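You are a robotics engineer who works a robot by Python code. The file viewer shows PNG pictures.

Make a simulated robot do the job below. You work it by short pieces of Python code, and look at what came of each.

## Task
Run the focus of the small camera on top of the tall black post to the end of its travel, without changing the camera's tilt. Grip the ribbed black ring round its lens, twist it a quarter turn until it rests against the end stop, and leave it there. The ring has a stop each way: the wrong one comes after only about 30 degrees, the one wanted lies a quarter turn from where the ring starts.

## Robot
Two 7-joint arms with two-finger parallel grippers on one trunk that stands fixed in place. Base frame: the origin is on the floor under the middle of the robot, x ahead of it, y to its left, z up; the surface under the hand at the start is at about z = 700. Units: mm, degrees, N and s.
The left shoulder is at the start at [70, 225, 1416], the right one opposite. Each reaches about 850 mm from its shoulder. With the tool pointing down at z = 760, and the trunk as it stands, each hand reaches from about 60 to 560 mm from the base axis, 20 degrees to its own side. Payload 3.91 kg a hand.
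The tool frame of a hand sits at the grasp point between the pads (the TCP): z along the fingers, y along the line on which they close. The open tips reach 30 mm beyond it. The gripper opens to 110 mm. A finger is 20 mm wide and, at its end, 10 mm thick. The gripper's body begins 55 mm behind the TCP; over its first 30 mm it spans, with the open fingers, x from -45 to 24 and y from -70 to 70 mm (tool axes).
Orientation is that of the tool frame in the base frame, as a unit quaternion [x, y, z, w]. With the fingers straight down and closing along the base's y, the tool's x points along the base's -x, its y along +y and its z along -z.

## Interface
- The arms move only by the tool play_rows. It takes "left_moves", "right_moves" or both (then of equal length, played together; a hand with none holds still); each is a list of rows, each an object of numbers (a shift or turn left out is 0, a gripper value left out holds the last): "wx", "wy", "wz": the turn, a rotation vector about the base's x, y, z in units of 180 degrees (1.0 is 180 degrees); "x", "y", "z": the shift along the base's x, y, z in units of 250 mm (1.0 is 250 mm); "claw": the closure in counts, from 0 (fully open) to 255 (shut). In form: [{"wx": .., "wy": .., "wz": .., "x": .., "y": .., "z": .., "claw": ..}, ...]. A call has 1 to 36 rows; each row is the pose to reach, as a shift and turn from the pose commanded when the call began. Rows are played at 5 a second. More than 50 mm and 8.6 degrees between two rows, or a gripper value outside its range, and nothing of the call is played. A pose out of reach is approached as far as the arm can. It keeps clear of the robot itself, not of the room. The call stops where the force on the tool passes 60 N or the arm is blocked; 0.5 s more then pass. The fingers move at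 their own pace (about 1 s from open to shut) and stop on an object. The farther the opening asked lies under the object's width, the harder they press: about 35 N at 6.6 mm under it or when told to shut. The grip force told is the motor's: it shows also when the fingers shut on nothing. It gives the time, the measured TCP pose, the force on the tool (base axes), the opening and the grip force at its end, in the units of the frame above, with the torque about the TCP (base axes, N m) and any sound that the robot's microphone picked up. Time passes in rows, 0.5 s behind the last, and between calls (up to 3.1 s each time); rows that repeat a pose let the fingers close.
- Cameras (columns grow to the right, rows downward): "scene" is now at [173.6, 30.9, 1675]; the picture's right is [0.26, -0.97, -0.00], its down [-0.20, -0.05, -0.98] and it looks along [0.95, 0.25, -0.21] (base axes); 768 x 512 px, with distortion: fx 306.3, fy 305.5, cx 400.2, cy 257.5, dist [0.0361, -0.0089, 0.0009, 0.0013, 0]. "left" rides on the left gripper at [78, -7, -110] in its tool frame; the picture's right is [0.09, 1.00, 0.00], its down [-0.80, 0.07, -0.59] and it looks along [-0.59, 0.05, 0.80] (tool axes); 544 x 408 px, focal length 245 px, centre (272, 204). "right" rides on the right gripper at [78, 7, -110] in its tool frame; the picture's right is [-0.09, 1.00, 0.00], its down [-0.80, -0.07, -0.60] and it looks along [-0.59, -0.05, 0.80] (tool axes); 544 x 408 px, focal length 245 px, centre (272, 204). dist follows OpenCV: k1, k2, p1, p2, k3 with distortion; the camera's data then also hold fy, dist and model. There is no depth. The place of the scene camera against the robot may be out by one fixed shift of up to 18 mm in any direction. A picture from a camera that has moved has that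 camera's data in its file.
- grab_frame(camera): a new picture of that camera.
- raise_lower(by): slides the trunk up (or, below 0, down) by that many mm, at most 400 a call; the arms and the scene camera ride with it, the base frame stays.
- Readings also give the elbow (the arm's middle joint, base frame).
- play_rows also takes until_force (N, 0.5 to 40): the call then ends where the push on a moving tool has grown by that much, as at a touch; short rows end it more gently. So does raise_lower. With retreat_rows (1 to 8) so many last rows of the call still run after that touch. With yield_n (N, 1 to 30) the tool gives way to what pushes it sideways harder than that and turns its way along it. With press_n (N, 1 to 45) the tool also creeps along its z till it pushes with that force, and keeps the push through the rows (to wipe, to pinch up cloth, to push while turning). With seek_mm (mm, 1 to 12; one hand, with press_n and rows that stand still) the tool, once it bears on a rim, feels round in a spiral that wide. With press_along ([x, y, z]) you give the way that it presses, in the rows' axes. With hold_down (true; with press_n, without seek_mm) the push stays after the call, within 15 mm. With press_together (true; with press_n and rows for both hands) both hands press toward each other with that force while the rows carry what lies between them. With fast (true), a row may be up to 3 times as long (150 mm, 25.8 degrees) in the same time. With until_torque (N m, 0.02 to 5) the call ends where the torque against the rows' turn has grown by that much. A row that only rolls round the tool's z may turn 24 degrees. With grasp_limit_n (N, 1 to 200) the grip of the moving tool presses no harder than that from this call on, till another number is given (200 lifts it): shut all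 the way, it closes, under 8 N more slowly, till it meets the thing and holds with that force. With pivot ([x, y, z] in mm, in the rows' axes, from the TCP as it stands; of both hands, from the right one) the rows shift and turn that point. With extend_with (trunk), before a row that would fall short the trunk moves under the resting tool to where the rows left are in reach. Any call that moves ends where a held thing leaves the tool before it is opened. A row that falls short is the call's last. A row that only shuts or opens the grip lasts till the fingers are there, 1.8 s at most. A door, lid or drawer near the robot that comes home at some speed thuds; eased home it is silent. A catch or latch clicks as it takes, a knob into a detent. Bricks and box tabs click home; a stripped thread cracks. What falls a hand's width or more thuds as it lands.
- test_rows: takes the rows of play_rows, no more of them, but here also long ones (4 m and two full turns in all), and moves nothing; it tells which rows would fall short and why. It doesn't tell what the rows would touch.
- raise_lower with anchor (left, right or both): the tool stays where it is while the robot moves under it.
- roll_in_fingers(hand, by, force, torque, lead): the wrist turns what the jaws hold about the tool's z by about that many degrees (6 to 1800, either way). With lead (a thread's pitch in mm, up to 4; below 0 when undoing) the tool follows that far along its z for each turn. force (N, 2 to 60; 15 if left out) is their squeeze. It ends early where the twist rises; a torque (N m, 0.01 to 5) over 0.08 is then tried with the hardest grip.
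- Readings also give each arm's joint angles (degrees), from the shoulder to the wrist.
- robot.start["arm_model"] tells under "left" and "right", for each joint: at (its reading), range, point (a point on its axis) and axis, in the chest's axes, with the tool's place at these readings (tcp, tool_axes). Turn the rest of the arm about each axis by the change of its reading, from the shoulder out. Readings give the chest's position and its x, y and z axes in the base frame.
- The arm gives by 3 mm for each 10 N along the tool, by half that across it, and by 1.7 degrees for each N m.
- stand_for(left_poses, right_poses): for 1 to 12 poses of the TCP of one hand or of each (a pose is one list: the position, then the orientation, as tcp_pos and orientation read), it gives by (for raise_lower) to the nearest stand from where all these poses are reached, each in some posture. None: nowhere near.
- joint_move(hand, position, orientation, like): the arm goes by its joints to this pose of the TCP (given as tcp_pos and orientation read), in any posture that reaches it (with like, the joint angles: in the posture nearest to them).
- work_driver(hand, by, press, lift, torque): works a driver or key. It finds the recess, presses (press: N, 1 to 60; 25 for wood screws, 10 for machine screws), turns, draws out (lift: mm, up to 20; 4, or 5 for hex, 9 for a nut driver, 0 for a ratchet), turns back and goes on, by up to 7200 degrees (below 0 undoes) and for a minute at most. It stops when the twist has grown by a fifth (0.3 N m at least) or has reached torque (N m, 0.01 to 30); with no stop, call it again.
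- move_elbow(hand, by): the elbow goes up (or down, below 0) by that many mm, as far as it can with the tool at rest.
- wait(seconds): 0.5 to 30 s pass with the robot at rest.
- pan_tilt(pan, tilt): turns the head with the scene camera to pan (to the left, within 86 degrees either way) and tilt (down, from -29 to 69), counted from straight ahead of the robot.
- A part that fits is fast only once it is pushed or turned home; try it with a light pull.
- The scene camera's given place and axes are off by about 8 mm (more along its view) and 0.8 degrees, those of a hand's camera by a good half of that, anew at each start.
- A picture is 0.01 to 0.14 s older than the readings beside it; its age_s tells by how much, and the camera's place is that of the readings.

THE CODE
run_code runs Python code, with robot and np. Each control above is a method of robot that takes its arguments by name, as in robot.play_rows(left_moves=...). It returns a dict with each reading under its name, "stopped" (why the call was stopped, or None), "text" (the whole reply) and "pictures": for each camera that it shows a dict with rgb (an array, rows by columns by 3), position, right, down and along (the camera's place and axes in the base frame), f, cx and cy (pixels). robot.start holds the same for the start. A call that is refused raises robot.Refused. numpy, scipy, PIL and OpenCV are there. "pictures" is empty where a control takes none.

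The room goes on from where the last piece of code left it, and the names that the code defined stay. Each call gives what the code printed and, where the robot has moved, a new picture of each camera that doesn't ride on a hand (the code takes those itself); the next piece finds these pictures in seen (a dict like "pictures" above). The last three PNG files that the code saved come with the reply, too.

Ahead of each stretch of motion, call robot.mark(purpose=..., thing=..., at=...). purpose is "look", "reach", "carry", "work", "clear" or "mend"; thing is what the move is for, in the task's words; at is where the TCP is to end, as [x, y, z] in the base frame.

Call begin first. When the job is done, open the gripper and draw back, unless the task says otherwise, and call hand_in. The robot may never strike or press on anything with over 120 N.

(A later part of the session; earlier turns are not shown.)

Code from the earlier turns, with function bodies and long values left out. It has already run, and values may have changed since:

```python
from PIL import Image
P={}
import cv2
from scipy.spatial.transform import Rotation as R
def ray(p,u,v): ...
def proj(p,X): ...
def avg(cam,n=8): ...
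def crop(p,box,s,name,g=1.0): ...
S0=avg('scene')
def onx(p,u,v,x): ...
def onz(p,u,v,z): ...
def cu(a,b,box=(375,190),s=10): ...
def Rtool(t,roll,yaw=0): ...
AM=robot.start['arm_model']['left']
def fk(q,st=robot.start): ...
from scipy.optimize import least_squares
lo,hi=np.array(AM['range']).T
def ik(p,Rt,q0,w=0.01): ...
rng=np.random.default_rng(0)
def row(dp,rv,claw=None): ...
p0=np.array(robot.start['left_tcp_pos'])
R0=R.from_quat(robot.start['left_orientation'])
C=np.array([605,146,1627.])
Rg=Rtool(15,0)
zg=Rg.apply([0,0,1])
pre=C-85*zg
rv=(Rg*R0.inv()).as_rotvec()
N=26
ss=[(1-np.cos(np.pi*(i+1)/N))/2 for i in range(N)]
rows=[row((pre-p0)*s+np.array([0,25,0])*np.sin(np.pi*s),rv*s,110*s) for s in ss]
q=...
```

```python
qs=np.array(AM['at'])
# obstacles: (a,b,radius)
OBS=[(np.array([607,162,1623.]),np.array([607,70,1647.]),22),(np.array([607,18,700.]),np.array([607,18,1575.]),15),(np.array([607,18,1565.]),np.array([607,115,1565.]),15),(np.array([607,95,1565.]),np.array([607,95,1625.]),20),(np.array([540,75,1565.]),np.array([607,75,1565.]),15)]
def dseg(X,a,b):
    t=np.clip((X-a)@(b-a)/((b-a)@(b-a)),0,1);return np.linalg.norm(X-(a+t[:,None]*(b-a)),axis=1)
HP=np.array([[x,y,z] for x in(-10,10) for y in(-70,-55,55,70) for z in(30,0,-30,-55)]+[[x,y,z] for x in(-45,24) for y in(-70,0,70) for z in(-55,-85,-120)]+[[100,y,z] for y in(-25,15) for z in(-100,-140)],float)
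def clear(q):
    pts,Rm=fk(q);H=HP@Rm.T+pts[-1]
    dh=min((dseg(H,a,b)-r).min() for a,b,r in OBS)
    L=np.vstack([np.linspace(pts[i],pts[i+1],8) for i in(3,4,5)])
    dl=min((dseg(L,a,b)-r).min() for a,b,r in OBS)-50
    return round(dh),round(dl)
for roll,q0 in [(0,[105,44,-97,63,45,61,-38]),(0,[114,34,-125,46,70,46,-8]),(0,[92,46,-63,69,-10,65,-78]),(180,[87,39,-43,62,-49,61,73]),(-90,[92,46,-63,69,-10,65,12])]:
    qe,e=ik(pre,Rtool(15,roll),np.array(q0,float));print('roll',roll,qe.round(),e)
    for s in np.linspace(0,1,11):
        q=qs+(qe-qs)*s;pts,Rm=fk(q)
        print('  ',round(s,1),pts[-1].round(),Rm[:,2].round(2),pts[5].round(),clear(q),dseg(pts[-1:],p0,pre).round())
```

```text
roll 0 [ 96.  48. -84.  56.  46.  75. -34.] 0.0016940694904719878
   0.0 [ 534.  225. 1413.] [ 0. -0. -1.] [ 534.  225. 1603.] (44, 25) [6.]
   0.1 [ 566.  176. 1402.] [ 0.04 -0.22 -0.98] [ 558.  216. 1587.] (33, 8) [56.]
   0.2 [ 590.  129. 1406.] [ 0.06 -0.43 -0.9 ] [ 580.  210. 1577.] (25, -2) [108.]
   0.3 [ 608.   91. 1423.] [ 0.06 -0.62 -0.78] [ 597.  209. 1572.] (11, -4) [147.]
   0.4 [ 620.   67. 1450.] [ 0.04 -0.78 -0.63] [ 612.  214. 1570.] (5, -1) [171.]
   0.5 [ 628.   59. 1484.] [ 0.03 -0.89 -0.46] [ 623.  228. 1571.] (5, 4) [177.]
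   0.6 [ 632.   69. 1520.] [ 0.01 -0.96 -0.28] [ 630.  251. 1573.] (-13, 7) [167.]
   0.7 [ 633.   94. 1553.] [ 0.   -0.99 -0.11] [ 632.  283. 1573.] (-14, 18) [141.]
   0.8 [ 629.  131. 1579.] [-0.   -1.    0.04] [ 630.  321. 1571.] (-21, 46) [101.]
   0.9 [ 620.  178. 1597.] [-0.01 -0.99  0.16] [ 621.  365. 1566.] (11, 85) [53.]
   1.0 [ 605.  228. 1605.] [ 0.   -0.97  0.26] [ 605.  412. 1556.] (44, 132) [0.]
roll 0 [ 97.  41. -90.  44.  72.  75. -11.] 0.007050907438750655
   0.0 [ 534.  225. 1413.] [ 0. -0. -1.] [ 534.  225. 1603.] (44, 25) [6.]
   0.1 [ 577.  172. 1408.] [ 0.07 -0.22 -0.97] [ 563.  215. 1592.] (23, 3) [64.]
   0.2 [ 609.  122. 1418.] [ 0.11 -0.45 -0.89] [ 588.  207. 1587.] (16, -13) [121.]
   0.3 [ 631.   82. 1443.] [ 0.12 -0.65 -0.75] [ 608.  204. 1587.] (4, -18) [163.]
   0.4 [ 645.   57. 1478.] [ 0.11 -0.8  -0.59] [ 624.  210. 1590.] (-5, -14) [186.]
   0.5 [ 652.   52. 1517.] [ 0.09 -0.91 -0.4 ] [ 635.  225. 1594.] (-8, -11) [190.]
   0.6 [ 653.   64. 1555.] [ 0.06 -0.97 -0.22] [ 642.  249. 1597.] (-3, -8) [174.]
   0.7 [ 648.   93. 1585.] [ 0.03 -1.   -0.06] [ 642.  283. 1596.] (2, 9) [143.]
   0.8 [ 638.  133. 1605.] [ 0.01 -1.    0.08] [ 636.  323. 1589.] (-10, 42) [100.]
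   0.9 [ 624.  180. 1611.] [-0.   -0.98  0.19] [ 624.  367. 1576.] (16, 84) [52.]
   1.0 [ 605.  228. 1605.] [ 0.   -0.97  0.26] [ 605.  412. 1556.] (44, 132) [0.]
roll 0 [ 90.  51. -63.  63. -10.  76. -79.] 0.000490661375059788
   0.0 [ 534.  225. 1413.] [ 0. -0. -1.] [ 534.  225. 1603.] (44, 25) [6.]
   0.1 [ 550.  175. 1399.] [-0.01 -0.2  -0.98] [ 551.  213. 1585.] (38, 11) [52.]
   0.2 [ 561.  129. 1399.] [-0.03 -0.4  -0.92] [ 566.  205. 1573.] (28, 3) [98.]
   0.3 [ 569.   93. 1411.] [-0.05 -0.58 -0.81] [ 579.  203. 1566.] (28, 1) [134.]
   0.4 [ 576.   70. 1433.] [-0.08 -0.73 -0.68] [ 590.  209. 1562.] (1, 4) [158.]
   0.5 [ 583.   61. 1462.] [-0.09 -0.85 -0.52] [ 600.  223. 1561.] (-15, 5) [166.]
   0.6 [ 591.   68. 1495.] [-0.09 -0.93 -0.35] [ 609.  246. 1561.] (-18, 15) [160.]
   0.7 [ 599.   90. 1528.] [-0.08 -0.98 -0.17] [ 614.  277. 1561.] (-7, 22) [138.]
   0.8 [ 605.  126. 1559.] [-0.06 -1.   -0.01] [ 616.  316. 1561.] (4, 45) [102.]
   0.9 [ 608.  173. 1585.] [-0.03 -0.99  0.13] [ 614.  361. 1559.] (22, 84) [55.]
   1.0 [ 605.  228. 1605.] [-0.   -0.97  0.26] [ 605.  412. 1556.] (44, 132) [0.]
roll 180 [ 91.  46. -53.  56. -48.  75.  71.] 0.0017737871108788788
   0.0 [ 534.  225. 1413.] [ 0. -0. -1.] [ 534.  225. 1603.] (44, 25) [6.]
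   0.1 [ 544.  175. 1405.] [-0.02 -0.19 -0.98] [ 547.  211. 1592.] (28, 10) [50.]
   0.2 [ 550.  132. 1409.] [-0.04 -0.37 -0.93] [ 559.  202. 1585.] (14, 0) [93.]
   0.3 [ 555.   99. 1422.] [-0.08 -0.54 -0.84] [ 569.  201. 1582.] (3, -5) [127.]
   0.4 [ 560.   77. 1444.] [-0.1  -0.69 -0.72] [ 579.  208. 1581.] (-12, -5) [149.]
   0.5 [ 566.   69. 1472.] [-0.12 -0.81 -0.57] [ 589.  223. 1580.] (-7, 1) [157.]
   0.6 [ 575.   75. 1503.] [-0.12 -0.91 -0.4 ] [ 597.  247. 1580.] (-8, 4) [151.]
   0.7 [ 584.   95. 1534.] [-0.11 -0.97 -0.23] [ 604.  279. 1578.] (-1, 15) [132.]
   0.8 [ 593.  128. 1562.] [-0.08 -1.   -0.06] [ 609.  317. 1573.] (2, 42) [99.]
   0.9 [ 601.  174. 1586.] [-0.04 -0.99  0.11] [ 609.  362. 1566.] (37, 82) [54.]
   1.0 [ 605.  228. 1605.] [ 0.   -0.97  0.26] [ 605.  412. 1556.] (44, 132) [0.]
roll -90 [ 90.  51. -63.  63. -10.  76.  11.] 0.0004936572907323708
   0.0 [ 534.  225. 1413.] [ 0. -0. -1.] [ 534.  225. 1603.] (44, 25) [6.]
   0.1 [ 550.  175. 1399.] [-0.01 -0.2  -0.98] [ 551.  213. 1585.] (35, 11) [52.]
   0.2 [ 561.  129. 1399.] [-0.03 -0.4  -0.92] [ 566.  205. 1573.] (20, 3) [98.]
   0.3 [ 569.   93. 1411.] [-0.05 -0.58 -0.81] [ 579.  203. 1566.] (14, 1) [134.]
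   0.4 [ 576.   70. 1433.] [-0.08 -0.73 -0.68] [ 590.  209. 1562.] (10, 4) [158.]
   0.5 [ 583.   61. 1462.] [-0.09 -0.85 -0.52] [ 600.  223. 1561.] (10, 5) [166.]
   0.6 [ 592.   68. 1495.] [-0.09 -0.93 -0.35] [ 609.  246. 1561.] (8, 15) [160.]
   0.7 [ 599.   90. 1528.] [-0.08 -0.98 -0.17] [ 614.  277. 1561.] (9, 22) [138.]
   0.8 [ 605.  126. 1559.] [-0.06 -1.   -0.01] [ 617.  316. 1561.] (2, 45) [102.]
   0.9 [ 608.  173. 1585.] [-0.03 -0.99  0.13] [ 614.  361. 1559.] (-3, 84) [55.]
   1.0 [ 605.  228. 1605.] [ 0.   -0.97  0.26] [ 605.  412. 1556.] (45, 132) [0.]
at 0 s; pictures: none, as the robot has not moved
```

```python
AX=[np.array(a)/np.linalg.norm(a) for a in AM['axis']];PT=np.array(AM['point'])
KS=[np.array([[0,-a[2],a[1]],[a[2],0,-a[0]],[-a[1],a[0],0]]) for a in AX]
def fkb(Q,st=robot.start):
    n=len(Q);Rm=np.tile(np.eye(3),(n,1,1));t=np.zeros((n,3));pts=[]
    for i in range(7):
        pts.append(Rm@PT[i]+t)
        th=np.radians(Q[:,i]-AM['at'][i])[:,None,None]
        A=np.eye(3)+np.sin(th)*KS[i]+(1-np.cos(th))*(KS[i]@KS[i])
        t=t+np.einsum('nij,nj->ni',Rm,PT[i]-A@PT[i]);Rm=Rm@A
    pts.append(Rm@np.array(AM['tcp'])+t)
    Rc=np.array(st['chest axes']).T;pc=np.array(st['chest position'])
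    return np.stack(pts,1)@Rc.T+pc,Rc@Rm@np.array(AM['tool_axes']).T
def clearb(pts,Rm):
    n=len(pts);H=(np.einsum('nij,kj->nki',Rm,HP)+pts[:,-1:]).reshape(-1,3)
    dh=np.min([(dseg(H,a,b)-r).reshape(n,-1).min(1) for a,b,r in OBS],0)
    L=np.concatenate([np.linspace(pts[:,i],pts[:,i+1],6,axis=1) for i in(3,4,5)],1).reshape(-1,3)
    dl=np.min([(dseg(L,a,b)-r).reshape(n,-1).min(1) for a,b,r in OBS],0)-50
    return dh,dl
def plan(qe,M=12,wp=0.5,wr=1.5):
    Q0=np.linspace(qs,qe,M+1)
    def f(x):
        Q=np.vstack([qs,x.reshape(-1,7),qe]);pts,Rm=fkb(Q);dh,dl=clearb(pts,Rm)
        s=np.linspace(0,1,M+1)
        mar=np.minimum(15,s*60)[:,None]
        return np.r_[np.diff(Q,axis=0).ravel(),np.diff(Q,2,axis=0).ravel(),wp*np.diff(pts[:,-1],axis=0).ravel(),wr*40*np.diff(Rm,axis=0).ravel(),2*np.maximum(0,44+20*np.sin(np.pi*s)-dh),2*np.maximum(0,np.minimum(60,25+150*s)-dl),np.maximum(0,lo+mar-Q).ravel(),np.maximum(0,Q-hi+mar).ravel()]
    x0=Q0[1:-1].copy();x0[:,1]+=20*np.sin(np.pi*np.linspace(0,1,M+1))[1:-1]
    s=least_squares(f,x0.ravel(),max_nfev=60)
    return np.vstack([qs,s.x.reshape(-1,7),qe])
from scipy.interpolate import CubicSpline
def torows(Q,Rend,pend,N=30,claw=110):
    cs=CubicSpline(np.linspace(0,1,len(Q)),Q)
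    u=np.arange(1,N+1)/N;ss=0.5*u+0.5*(1-np.cos(np.pi*u))/2
    pts,Rm=fkb(cs(ss));a,b=fkb(Q[:1]);off=p0-a[0,-1];ro=(R0*R.from_matrix(b[0]).inv()).as_rotvec()
    return [row(pts[i,-1]+off*(1-s)-p0,(R.from_rotvec(ro*(1-s))*R.from_matrix(Rm[i])*R0.inv()).as_rotvec(),claw*s) for i,s in enumerate(ss)]
PL={}
for roll,q0 in [(180,[87,39,-43,62,-49,61,73]),(225,[87,39,-43,62,-30,61,40]),(270,[92,46,-63,69,-10,65,12])]:
    qe,e=ik(pre,Rtool(15,roll),np.array(q0,float));Q=plan(qe);PL[roll]=Q
    pts,Rm=fkb(Q);dh,dl=clearb(pts,Rm);print('roll',roll)
    for i in range(len(Q)):print('  ',Q[i].round(),pts[i,-1].round(),Rm[i,:,2].round(2),pts[i,3].round(),round(dh[i]),round(dl[i]))
    rows=torows(Q,Rtool(15,roll),pre)
    print(robot.test_rows(left_moves=rows)['text'])
```

```text
roll 180
   [ 146.   18. -141.   75.  -84.   56.  125.] [ 534.  225. 1413.] [ 0. -0. -1.] [ 245.  309. 1645.] 44 25
   [ 146.   27. -136.   76.  -80.   55.  120.] [ 544.  230. 1423.] [ 0.06 -0.17 -0.98] [ 237.  349. 1633.] 55 52
   [ 144.   35. -131.   76.  -76.   54.  115.] [ 552.  233. 1434.] [ 0.12 -0.33 -0.94] [ 229.  384. 1615.] 53 78
   [ 142.   41. -125.   75.  -73.   55.  111.] [ 561.  232. 1450.] [ 0.17 -0.48 -0.86] [ 226.  409. 1595.] 60 90
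   [ 138.   46. -119.   74.  -70.   56.  105.] [ 569.  232. 1467.] [ 0.2  -0.61 -0.77] [ 225.  428. 1574.] 64 101
   [ 133.   50. -111.   72.  -68.   57.  100.] [ 575.  232. 1484.] [ 0.21 -0.72 -0.66] [ 227.  442. 1553.] 63 113
   [ 128.   52. -103.   70.  -66.   59.   95.] [ 581.  232. 1502.] [ 0.22 -0.81 -0.55] [ 230.  451. 1534.] 69 122
   [122.  54. -95.  68. -63.  62.  91.] [ 586.  232. 1519.] [ 0.21 -0.88 -0.42] [ 235.  456. 1516.] 73 129
   [115.  54. -87.  66. -60.  65.  86.] [ 590.  232. 1536.] [ 0.19 -0.94 -0.29] [ 242.  458. 1498.] 66 135
   [109.  54. -79.  64. -57.  67.  82.] [ 593.  233. 1553.] [ 0.15 -0.98 -0.16] [ 250.  457. 1481.] 58 139
   [103.  53. -70.  61. -54.  70.  78.] [ 596.  233. 1570.] [ 0.11 -0.99 -0.02] [ 260.  453. 1465.] 54 140
   [ 97.  50. -62.  58. -51.  73.  74.] [ 600.  231. 1588.] [ 0.06 -0.99  0.12] [ 274.  444. 1449.] 49 137
   [ 91.  46. -53.  56. -48.  75.  71.] [ 605.  228. 1605.] [ 0.   -0.97  0.26] [ 288.  432. 1433.] 44 132
every row is in reach
roll 225
   [ 146.   18. -141.   75.  -84.   56.  125.] [ 534.  225. 1413.] [ 0. -0. -1.] [ 245.  309. 1645.] 44 25
   [ 146.   26. -136.   76.  -80.   53.  118.] [ 545.  228. 1427.] [ 0.09 -0.14 -0.99] [ 235.  347. 1636.] 53 49
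   [ 145.   34. -130.   77.  -76.   51.  110.] [ 556.  230. 1441.] [ 0.17 -0.28 -0.95] [ 226.  381. 1620.] 53 68
   [ 143.   40. -125.   77.  -72.   50.  103.] [ 568.  230. 1459.] [ 0.24 -0.42 -0.88] [ 222.  407. 1601.] 62 79
   [ 140.   46. -118.   76.  -68.   50.   95.] [ 578.  230. 1477.] [ 0.28 -0.55 -0.79] [ 221.  427. 1579.] 68 90
   [ 135.   50. -111.   74.  -65.   51.   87.] [ 587.  230. 1495.] [ 0.31 -0.66 -0.68] [ 222.  443. 1558.] 70 101
   [ 129.   53. -103.   73.  -61.   53.   80.] [ 595.  231. 1512.] [ 0.32 -0.77 -0.56] [ 224.  453. 1537.] 79 112
   [123.  55. -96.  71. -56.  55.  72.] [ 601.  232. 1530.] [ 0.32 -0.85 -0.42] [ 229.  460. 1517.] 75 122
   [116.  56. -88.  69. -52.  59.  65.] [ 606.  233. 1546.] [ 0.29 -0.91 -0.29] [ 235.  463. 1498.] 74 130
   [109.  56. -80.  67. -47.  62.  58.] [ 609.  233. 1563.] [ 0.24 -0.96 -0.15] [ 244.  462. 1480.] 66 135
   [102.  54. -72.  64. -42.  67.  51.] [ 611.  234. 1578.] [ 0.18 -0.98 -0.01] [ 254.  459. 1462.] 54 138
   [ 96.  52. -64.  62. -38.  71.  45.] [ 611.  234. 1593.] [ 0.11 -0.99  0.13] [ 266.  452. 1445.] 49 139
   [ 90.  49. -56.  60. -33.  75.  38.] [ 605.  228. 1605.] [ 0.   -0.97  0.26] [ 280.  441. 1427.] 44 132
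every row is in reach
roll 270
   [ 146.   18. -141.   75.  -84.   56.  125.] [ 534.  225. 1413.] [ 0. -0. -1.] [ 245.  309. 1645.] 44 25
   [ 147.   26. -136.   76.  -79.   51.  116.] [ 549.  229. 1431.] [ 0.12 -0.11 -0.99] [ 234.  344. 1638.] 52 46
   [ 147.   33. -130.   78.  -75.   48.  106.] [ 563.  231. 1450.] [ 0.22 -0.24 -0.95] [ 224.  377. 1625.] 54 61
   [ 145.   40. -125.   78.  -70.   46.   96.] [ 577.  233. 1469.] [ 0.31 -0.37 -0.87] [ 217.  406. 1606.] 67 73
   [ 142.   46. -119.   78.  -65.   45.   86.] [ 590.  235. 1488.] [ 0.38 -0.5  -0.78] [ 213.  430. 1583.] 75 87
   [ 138.   51. -113.   77.  -59.   46.   76.] [ 600.  237. 1506.] [ 0.42 -0.63 -0.66] [ 212.  448. 1559.] 74 102
   [ 132.   55. -106.   76.  -53.   48.   65.] [ 609.  239. 1524.] [ 0.43 -0.74 -0.52] [ 212.  462. 1536.] 78 115
   [125.  58. -99.  75. -46.  51.  56.] [ 615.  241. 1541.] [ 0.42 -0.82 -0.37] [ 215.  470. 1514.] 85 127
   [118.  59. -92.  73. -39.  55.  46.] [ 619.  243. 1558.] [ 0.39 -0.89 -0.23] [ 220.  474. 1494.] 71 137
   [111.  59. -85.  71. -31.  59.  37.] [ 620.  246. 1573.] [ 0.33 -0.94 -0.09] [ 228.  474. 1477.] 58 144
   [103.  58. -77.  68. -24.  64.  29.] [ 620.  247. 1588.] [ 0.25 -0.97  0.05] [ 240.  470. 1459.] 53 149
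   [ 96.  55. -70.  65. -17.  70.  20.] [ 614.  241. 1599.] [ 0.14 -0.98  0.16] [ 254.  461. 1443.] 49 144
   [ 90.  51. -63.  63. -10.  76.  11.] [ 605.  228. 1605.] [ 0.   -0.97  0.26] [ 272.  448. 1425.] 45 132
every row is in reach
at 0 s; pictures: scene
```

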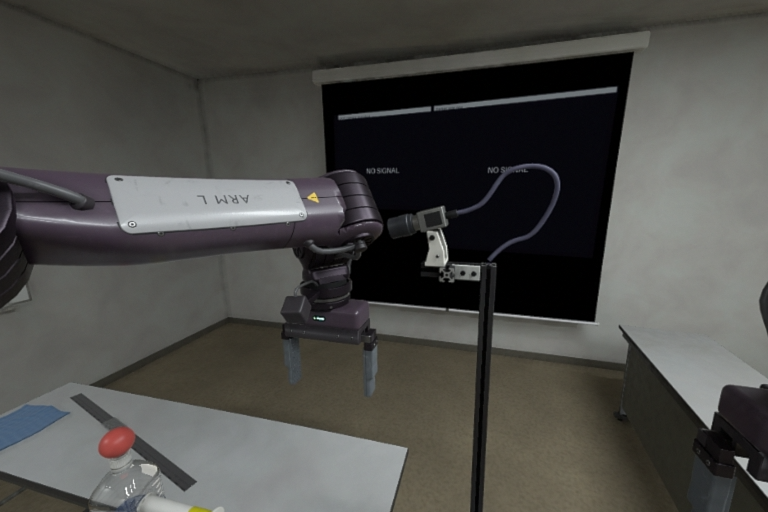

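```python
rows=torows(PL[180],Rtool(15,180),pre,N=26,claw=115)
ok=True
for sg in (1,-1):
    ext=rows+[row(C-p0,(Rtool(15,180+sg*a)*R0.inv()).as_rotvec()) for a in (0,20,40,60,80,90,100)]
    t=robot.test_rows(left_moves=ext)['text'];print(sg,t);ok&=t.startswith('every')
if ok:
    robot.mark(purpose='reach',thing='ribbed black focus ring',at=[float(v) for v in pre])
    r=robot.play_rows(left_moves=rows);print(r['text'])
    r1=r;L1=avg('left');S1=avg('scene')
    crop(L1,(0,0,544,408),2,'l.png',0.7)
    crop(S1,(300,180,500,310),7,'a.png',0.6)
```

```text
1 left hand would fall short: row 33 (row 33: joint 3 at its end (1 is at the shoulder); short by 0.0 mm and 210.0 degrees; another posture of the arm reaches the last pose; with extend_with the robot looks for a place from which the rows are in reach)
-1 every row is in reach
at 0 s; pictures: scene
```

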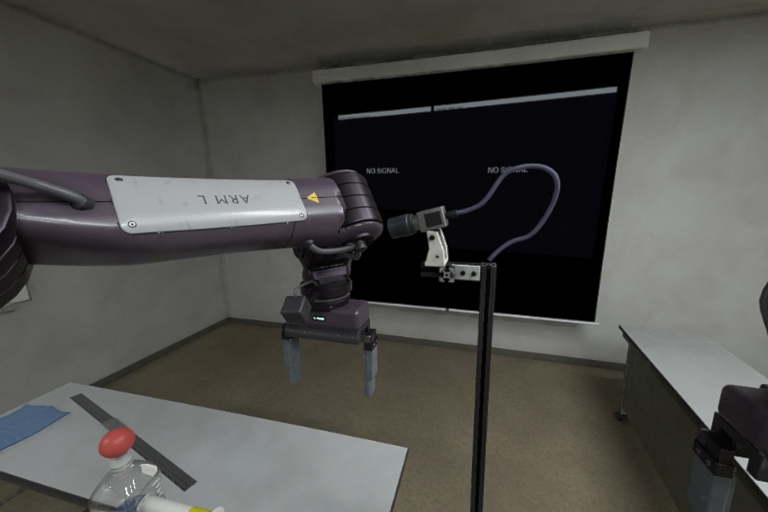

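```python
robot.mark(purpose='reach',thing='ribbed black focus ring',at=[float(v) for v in pre])
r=robot.play_rows(left_moves=rows);print(r['text'])
r1=r;L1=avg('left');S1=avg('scene')
crop(L1,(0,0,544,408),2,'l.png',0.7)
crop(S1,(300,180,500,310),7,'a.png',0.6)
```

```text
t: 6.3
left_tcp_pos: [604.1, 230.1, 1606.0]
left_orientation: [-0.43, -0.43, 0.562, -0.561]
left_wrist_force: [-0.1, -0.1, -0.6]
left_torque: [-0.01, 0.03, -0.01]
left_opening: 60.0
left_gripper_force: 0.1
left_joint angles: [89.8, 52.4, -62.2, 65.0, -9.9, 75.0, 101.8]
left_elbow: [268.2, 452.0, 1425.6]
right_tcp_pos: [429.0, -223.1, 1411.9]
right_orientation: [0.0, 1.0, 0.0, -0.001]
right_wrist_force: [0.2, 0.4, 0.3]
right_torque: [-0.01, -0.03, 0.02]
right_opening: 109.9
right_gripper_force: 0.1
right_joint angles: [-18.8, 146.1, 44.3, 105.2, -82.9, 52.5, 140.7]
right_elbow: [167.0, -382.3, 1655.8]
left joints allow a turn about the tool's z of: [350.0, -130.0]
trunk travel left (down, up): [-911.0, 29.0]
chest position: [5.1, 0.8, 1415.7]
chest axes: [[1.0, 0.0, -0.0041], [0.0, 1.0, -0.0007], [0.0041, 0.0007, 1.0]]
head pan, tilt: [15.0, 11.7]
at 6 s; pictures: scene, l.png, a.png
```

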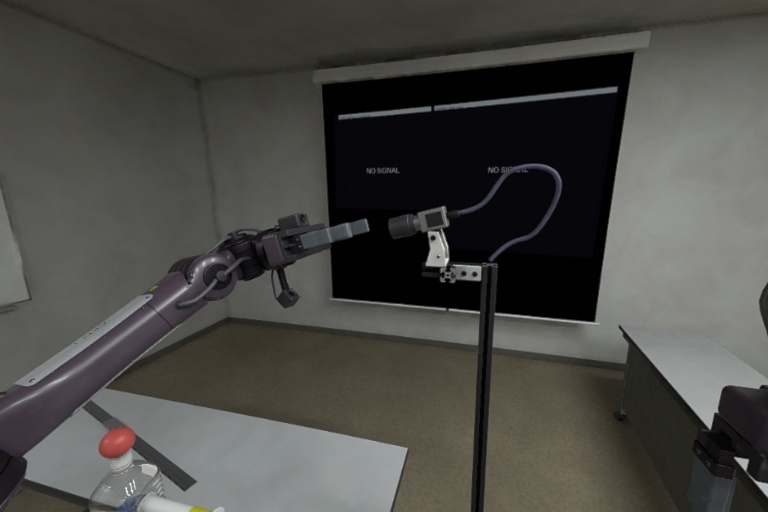

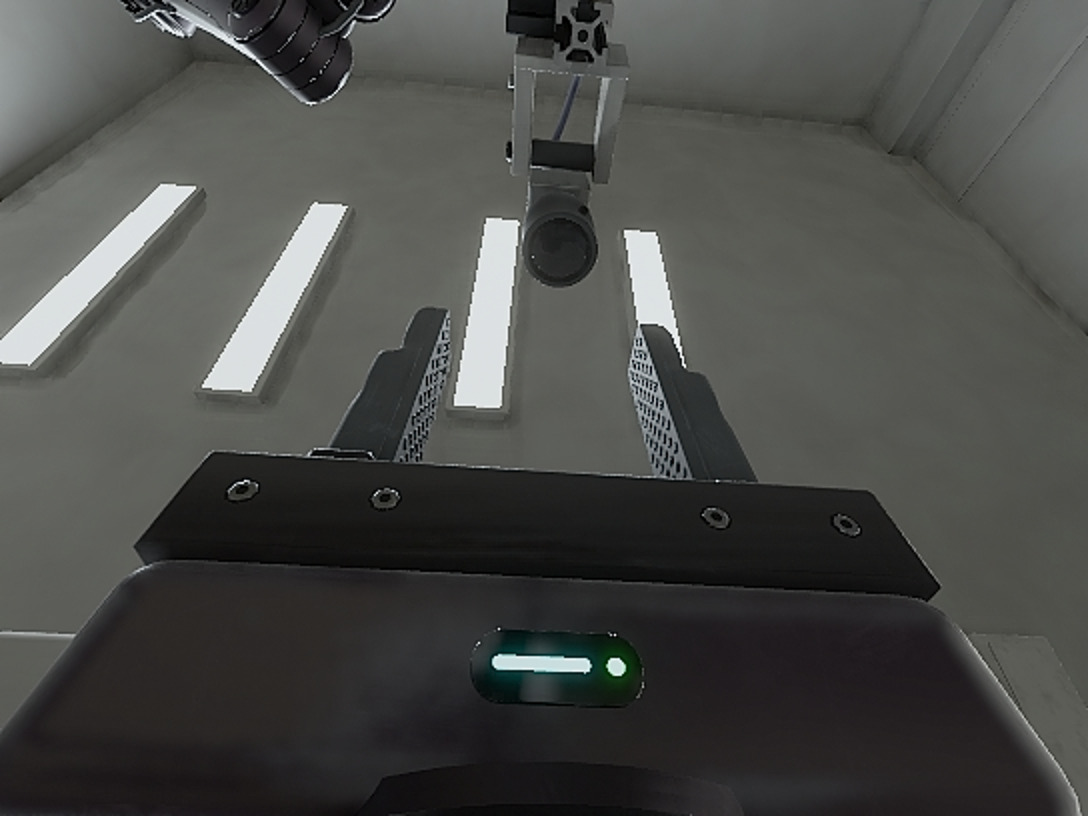

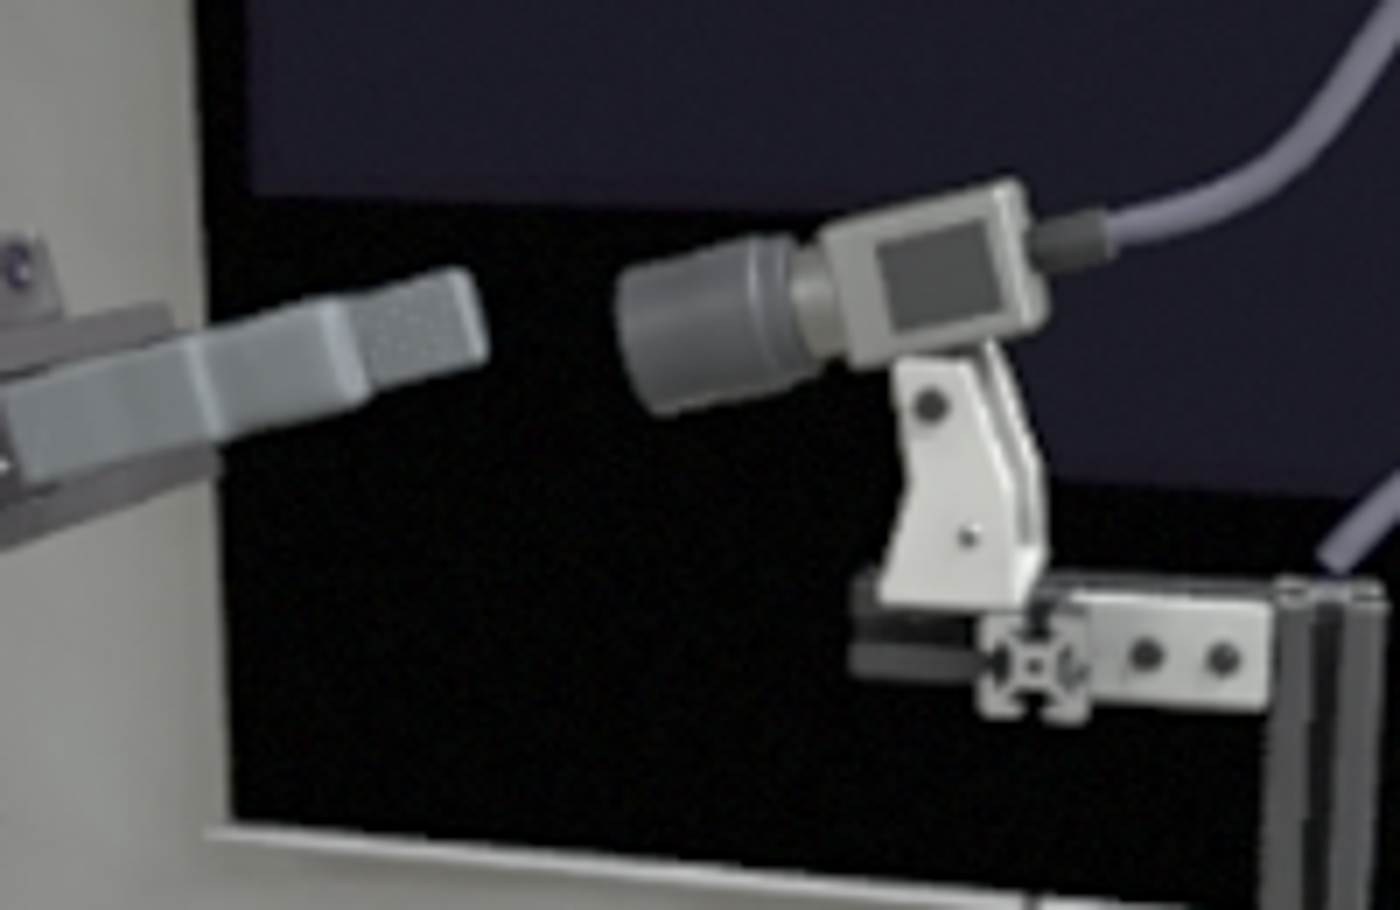

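```python
L1=avg('left',16);S1=avg('scene',16)
def crop2(p,box,s,name,lo_=0,hi_=120,g=0.8,segs=(),pts=()):
    from PIL import ImageDraw
    a=p['rgb'][box[1]:box[3],box[0]:box[2]].astype(np.float32)
    a=cv2.resize(a,None,fx=s,fy=s,interpolation=cv2.INTER_CUBIC)
    a=(np.clip((a-lo_)/(hi_-lo_),0,1)**g*255).astype(np.uint8);im=Image.fromarray(a);d=ImageDraw.Draw(im)
    for X,col in segs:
        uv=(proj(p,X)-box[:2]+0.5)*s
        d.line([tuple(v) for v in uv],fill=col,width=1)
    im.save(name)
def fingers(r):
    Rt=R.from_quat(r['left_orientation']);p=np.array(r['left_tcp_pos']);h=r['left_opening']/2;out=[]
    for sg in(1,-1):
        out.append((Rt.apply([[10,sg*h,-30],[10,sg*h,30],[-10,sg*h,30],[-10,sg*h,-30]])+p,'red'))
        out.append((Rt.apply([[10,sg*h,30],[10,sg*(h+10),30],[-10,sg*(h+10),30],[-10,sg*h,30]])+p,'yellow'))
    return out
crop2(L1,(235,0,335,150),8,'l.png')
crop2(L1,(180,90,380,250),6,'l2.png',segs=fingers(r1))
crop2(S1,(295,195,435,265),10,'a.png',segs=fingers(r1),hi_=150,g=0.6)
print({k:v for k,v in L1.items() if k!='rgb'});print({k:v for k,v in S1.items() if k!='rgb'})
```

```text
{'position': array([ 596.1,  315.9, 1502.7]), 'right': array([ 0.996 , -0.0252, -0.0862]), 'down': array([0.0733, 0.7822, 0.6186]), 'along': array([ 0.0518, -0.6225,  0.7809]), 'f': 245.2, 'cx': 272.0, 'cy': 204.0, 'age_s': 0.104, 'sd': np.float64(2.09361302105926)}
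{'position': array([ 173.9,   32.4, 1675.4]), 'right': array([ 2.583e-01, -9.661e-01, -4.000e-04]), 'down': array([-0.2005, -0.0532, -0.9782]), 'along': array([ 0.945 ,  0.2528, -0.2075]), 'f': 306.3, 'cx': 400.2, 'cy': 257.5, 'fy': 305.5, 'dist': array([ 0.0361, -0.0089,  0.0009,  0.0013,  0.    ]), 'model': 'radial', 'age_s': 0.102, 'sd': np.float64(0.7503735415787709)}
at 6 s; pictures: l.png, l2.png, a.png
```

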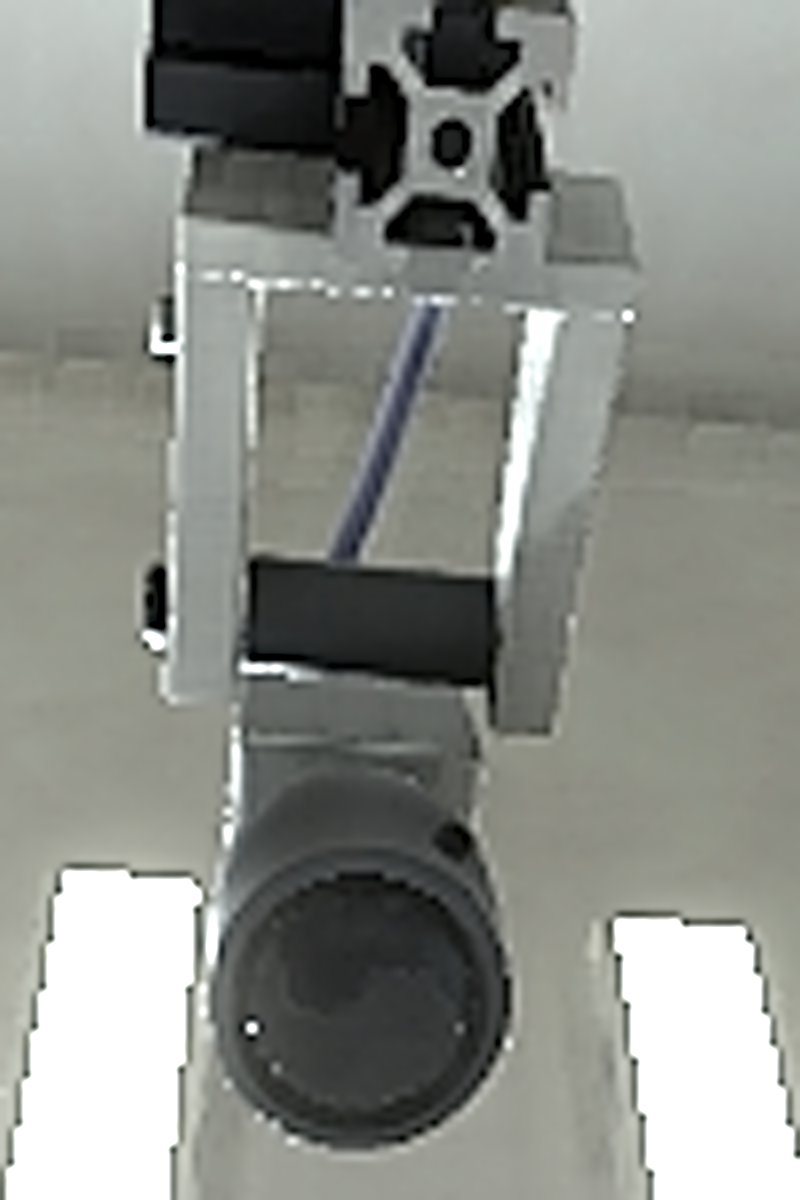

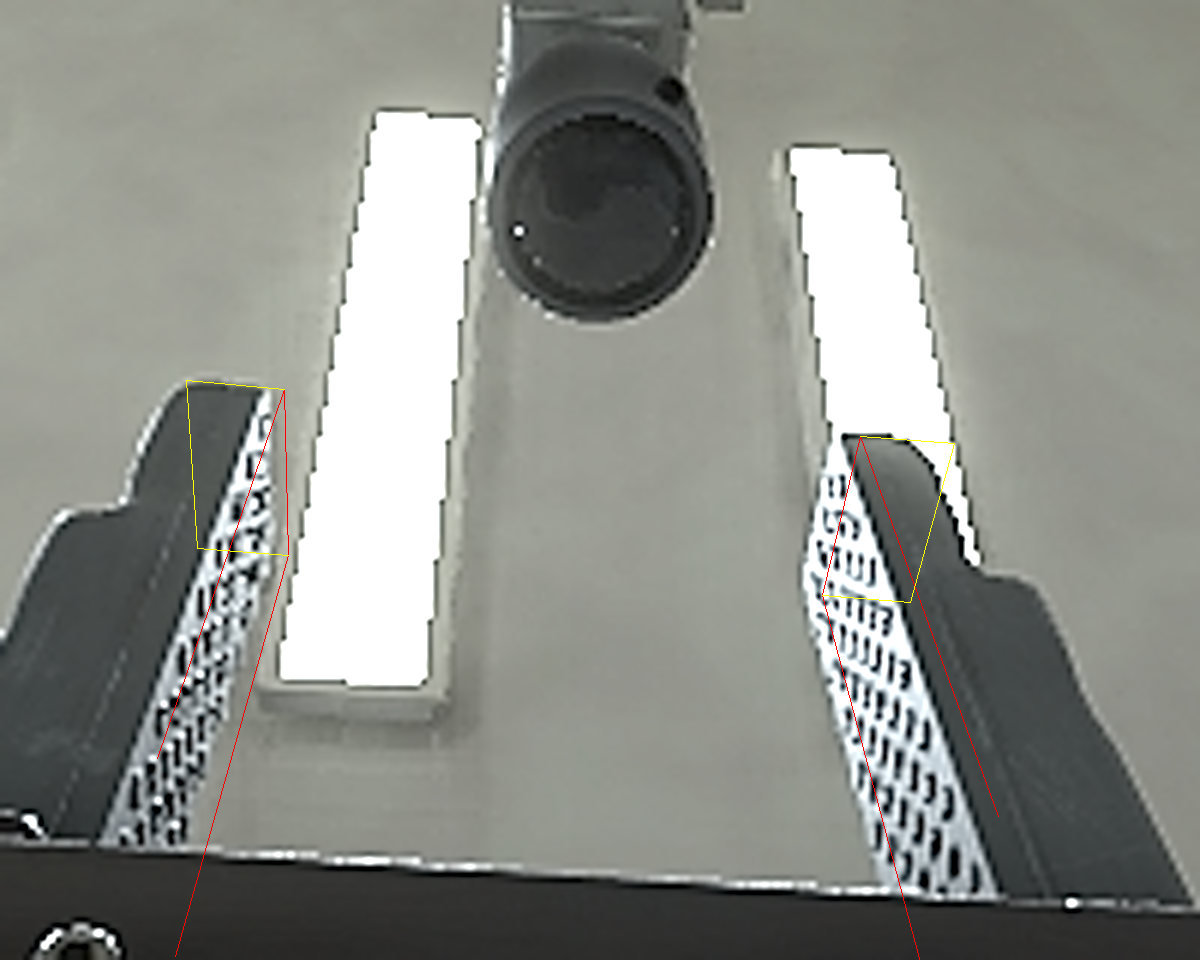

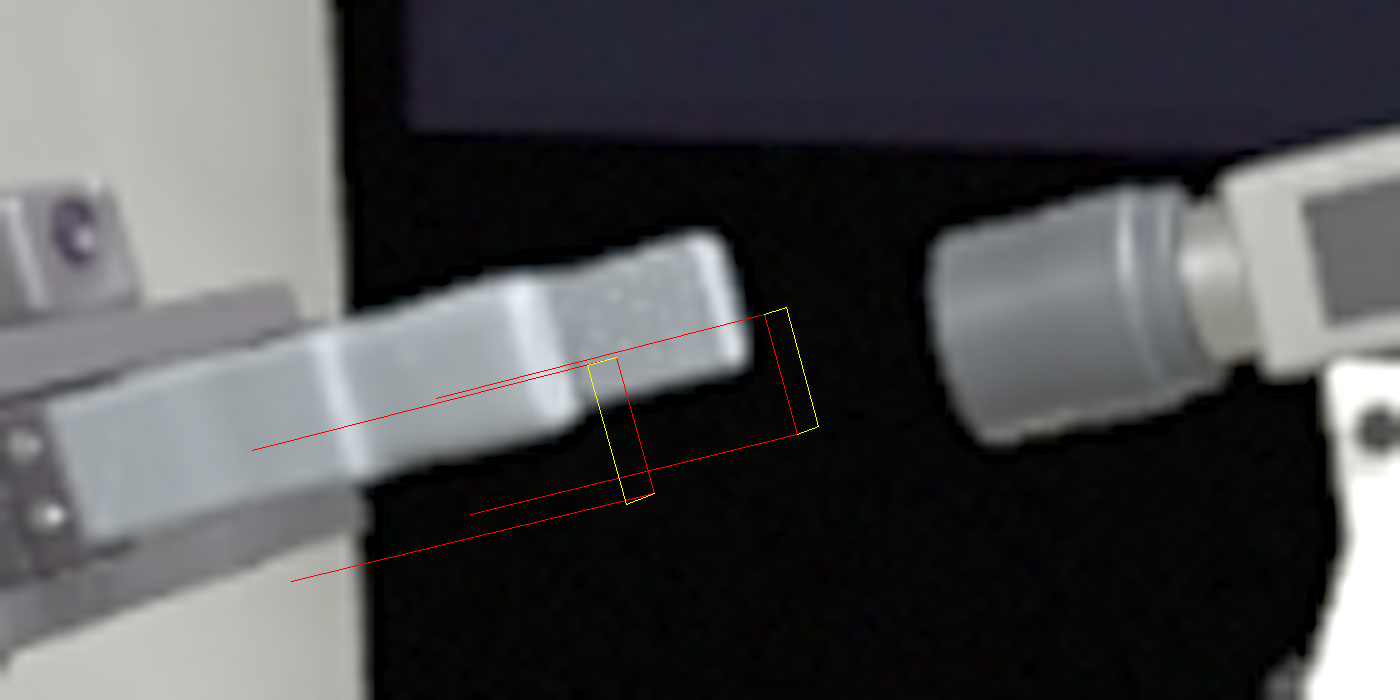

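```python
L0=dict(P['left']);L0['rgb']=L0['rgb'].astype(float)
def tile(items,name,s=12,hi_=160,g=0.7,cols=2):
    from PIL import ImageDraw
    ims=[]
    for p,box,segs in items:
        crop2(p,box,s,'/tmp/t.bmp',hi_=hi_,g=g,segs=segs);im=Image.open('/tmp/t.bmp').copy();d=ImageDraw.Draw(im)
        for u in range(box[0],box[2]):
            if u%5==0:
                x=(u-box[0]+.5)*s;d.line([(x,0),(x,8)],fill='cyan');d.text((x-8,10),str(u),fill='cyan')
                for v in range(box[1],box[3]):
                    if v%5==0:
                        y=(v-box[1]+.5)*s;d.rectangle([x-.5,y-.5,x+.5,y+.5],fill='cyan')
        for v in range(box[1],box[3]):
            if v%5==0:
                y=(v-box[1]+.5)*s;d.text((2,y-5),str(v),fill='cyan')
        ims.append(im)
    w=max(i.width for i in ims);h=max(i.height for i in ims)
    out=Image.new('RGB',(w*cols,h*((len(ims)+cols-1)//cols)))
    for k,i in enumerate(ims):out.paste(i,(k%cols*w,k//cols*h))
    out.save(name)
r0=robot.start
tile([(L0,(150,142,205,192),fingers(r0)),(L0,(335,155,390,205),fingers(r0)),(L1,(185,145,240,195),fingers(r1)),(L1,(300,155,355,205),fingers(r1))],'l.png',s=11)
tile([(S0,(270,345,325,395),fingers(r0)),(S0,(345,360,400,410),fingers(r0)),(S1,(325,205,380,255),fingers(r1)),(S1,(380,198,435,248),[])],'a.png',s=11)
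crop2(S1,(383,205,428,245),24,'b.png',lo_=10,hi_=80,g=1)
```

```text
at 6 s; pictures: l.png, a.png, b.png
```

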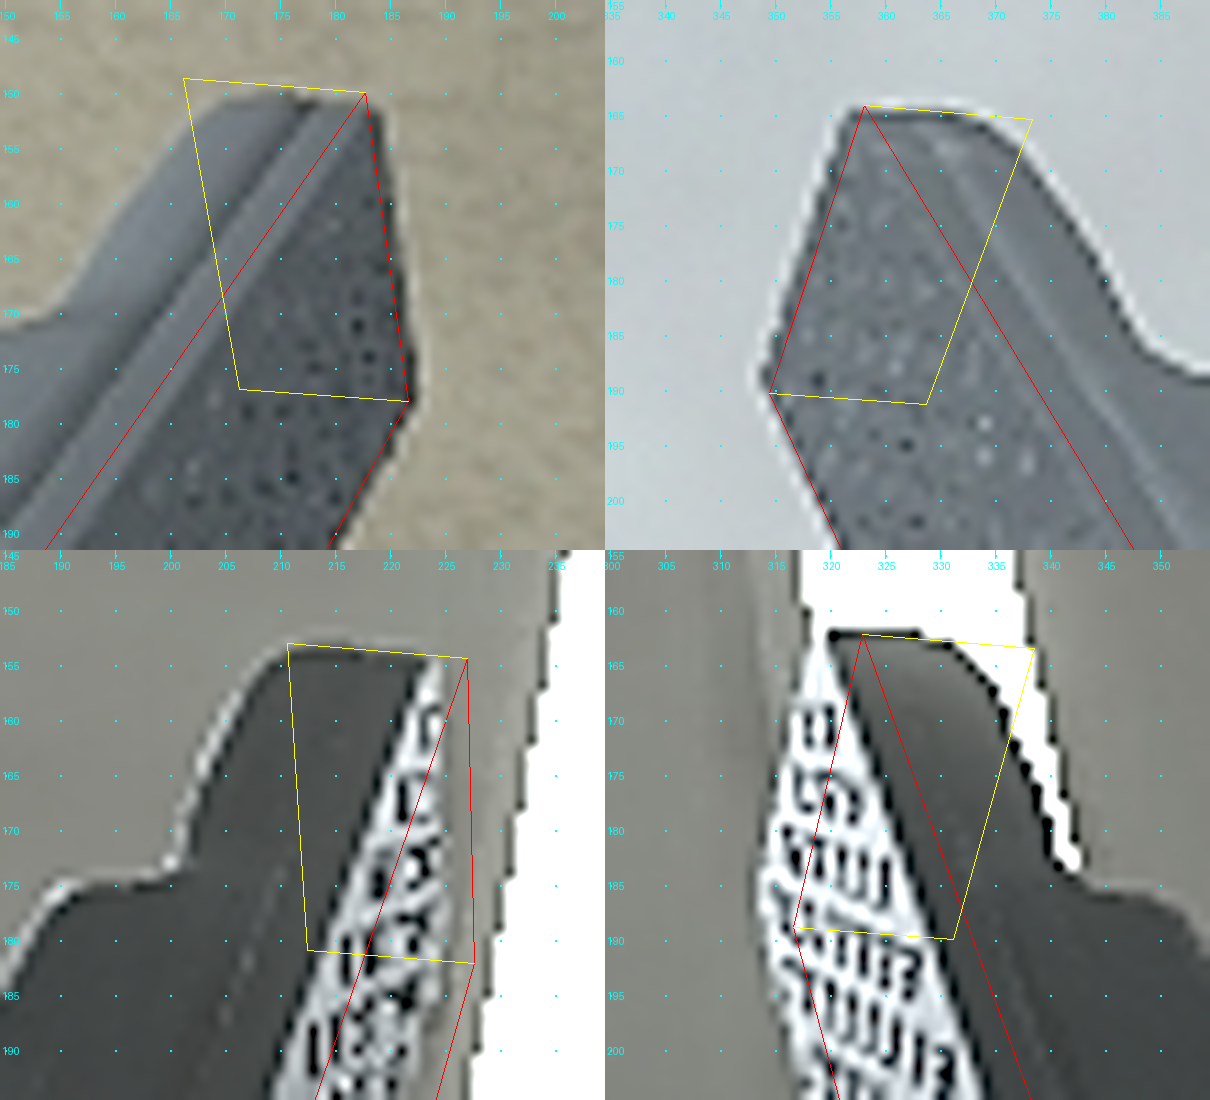

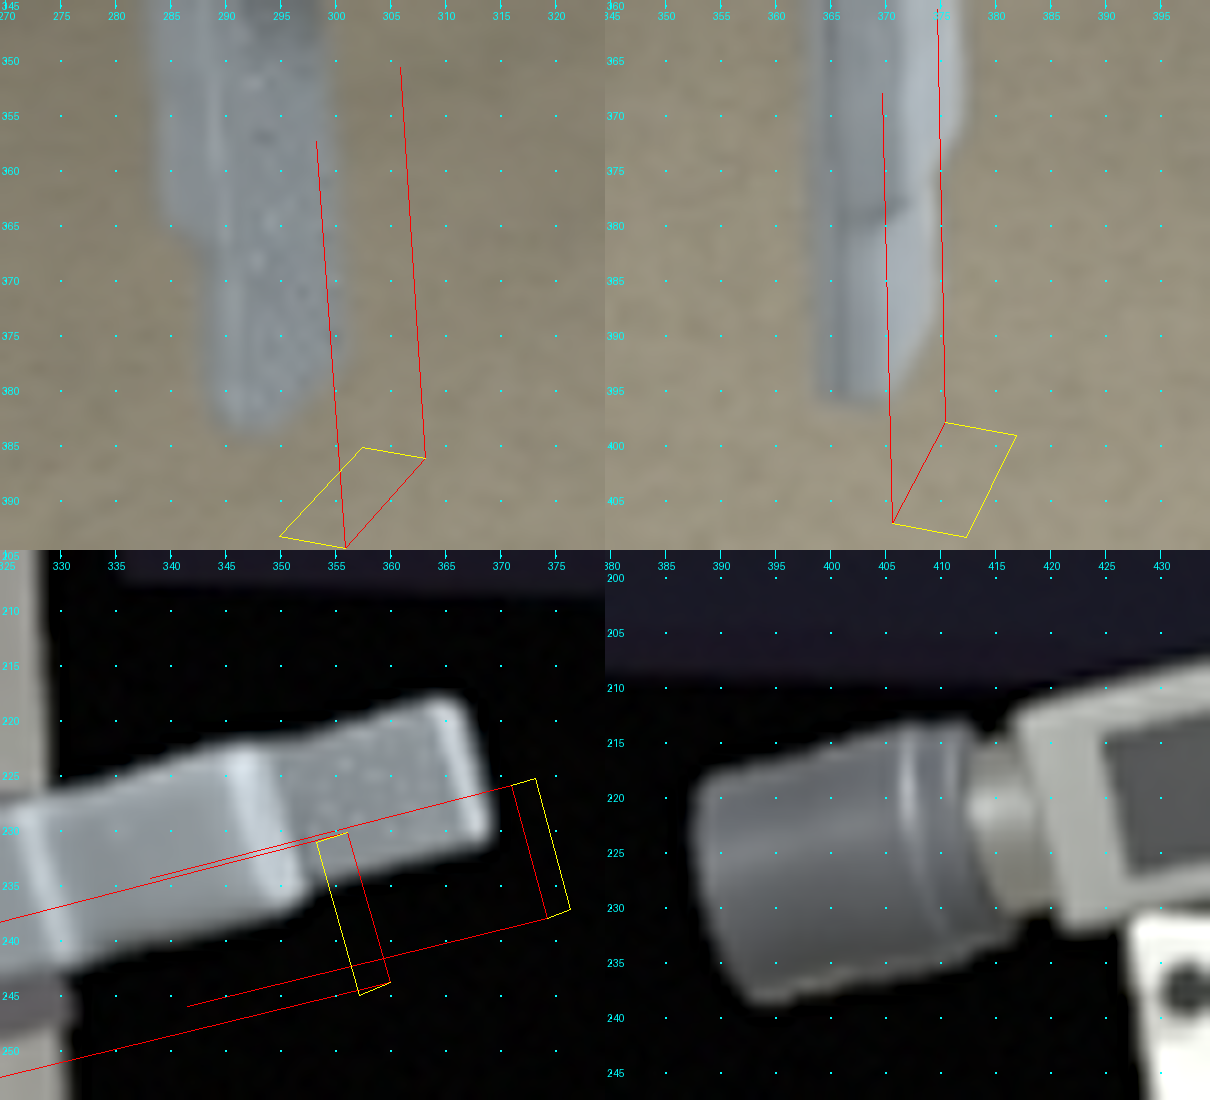

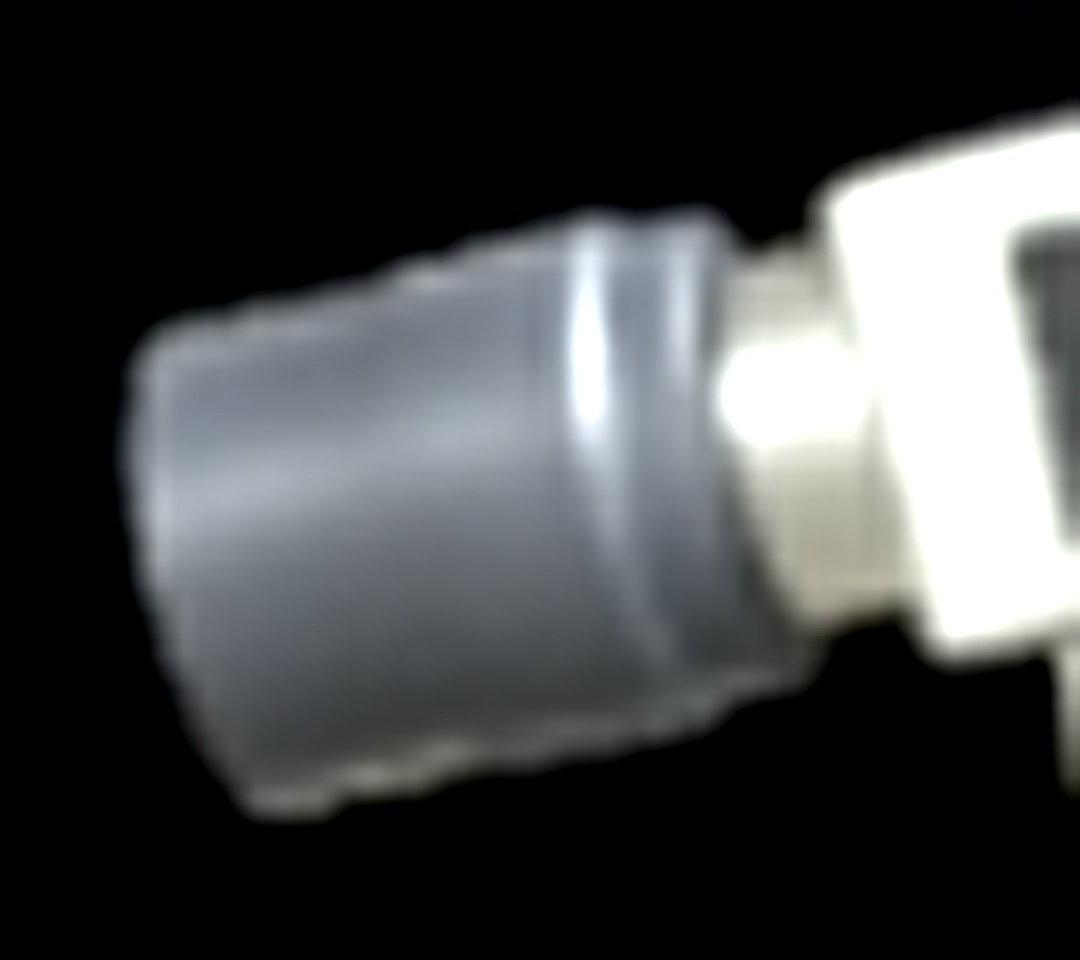

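```python
def intool(p,r):
    Rt=R.from_quat(r['left_orientation']).inv();q=dict(p)
    q['position']=Rt.apply(np.array(p['position'])-r['left_tcp_pos'])
    for k in('right','down','along'):q[k]=Rt.apply(p[k])
    return q
for p,r in((L0,r0),(L1,r1)):
    q=intool(p,r);print([q[k].round(4) for k in('position','right','down','along')])
def adj(p,d):
    q=dict(p);q['position']=p['position']+d[:3];Rr=R.from_rotvec(np.radians(d[3:6]))
    for k in('right','down','along'):q[k]=Rr.apply(p[k])
    return q
H0=intool(L1,r1);H0['position']=np.array([78,-7,-110.]);H0['cx']=271.5;H0['cy']=203.5
tile([(L1,(100,225,140,260),[]),(L1,(172,230,212,265),[]),(L1,(338,240,378,275),[]),(L1,(402,240,442,275),[])],'l.png',s=14,hi_=100)
tile([(L1,(250,80,312,150),[])],'l2.png',s=16,hi_=100,cols=1)
tile([(L1,(248,0,320,100),[]),(S1,(412,200,472,290),[])],'a.png',s=11,hi_=200,cols=2)
```

```text
[array([  77.5,   -5.8, -110.9]), array([8.720e-02, 9.962e-01, 9.000e-04]), array([-0.8008,  0.0706, -0.5948]), array([-0.5925,  0.0512,  0.8039])]
[array([  77.3723,   -8.0075, -109.754 ]), array([0.0887, 0.9961, 0.001 ]), array([-0.8012,  0.0719, -0.594 ]), array([-0.5917,  0.0518,  0.8045])]
at 6 s; pictures: l.png, l2.png, a.png
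```

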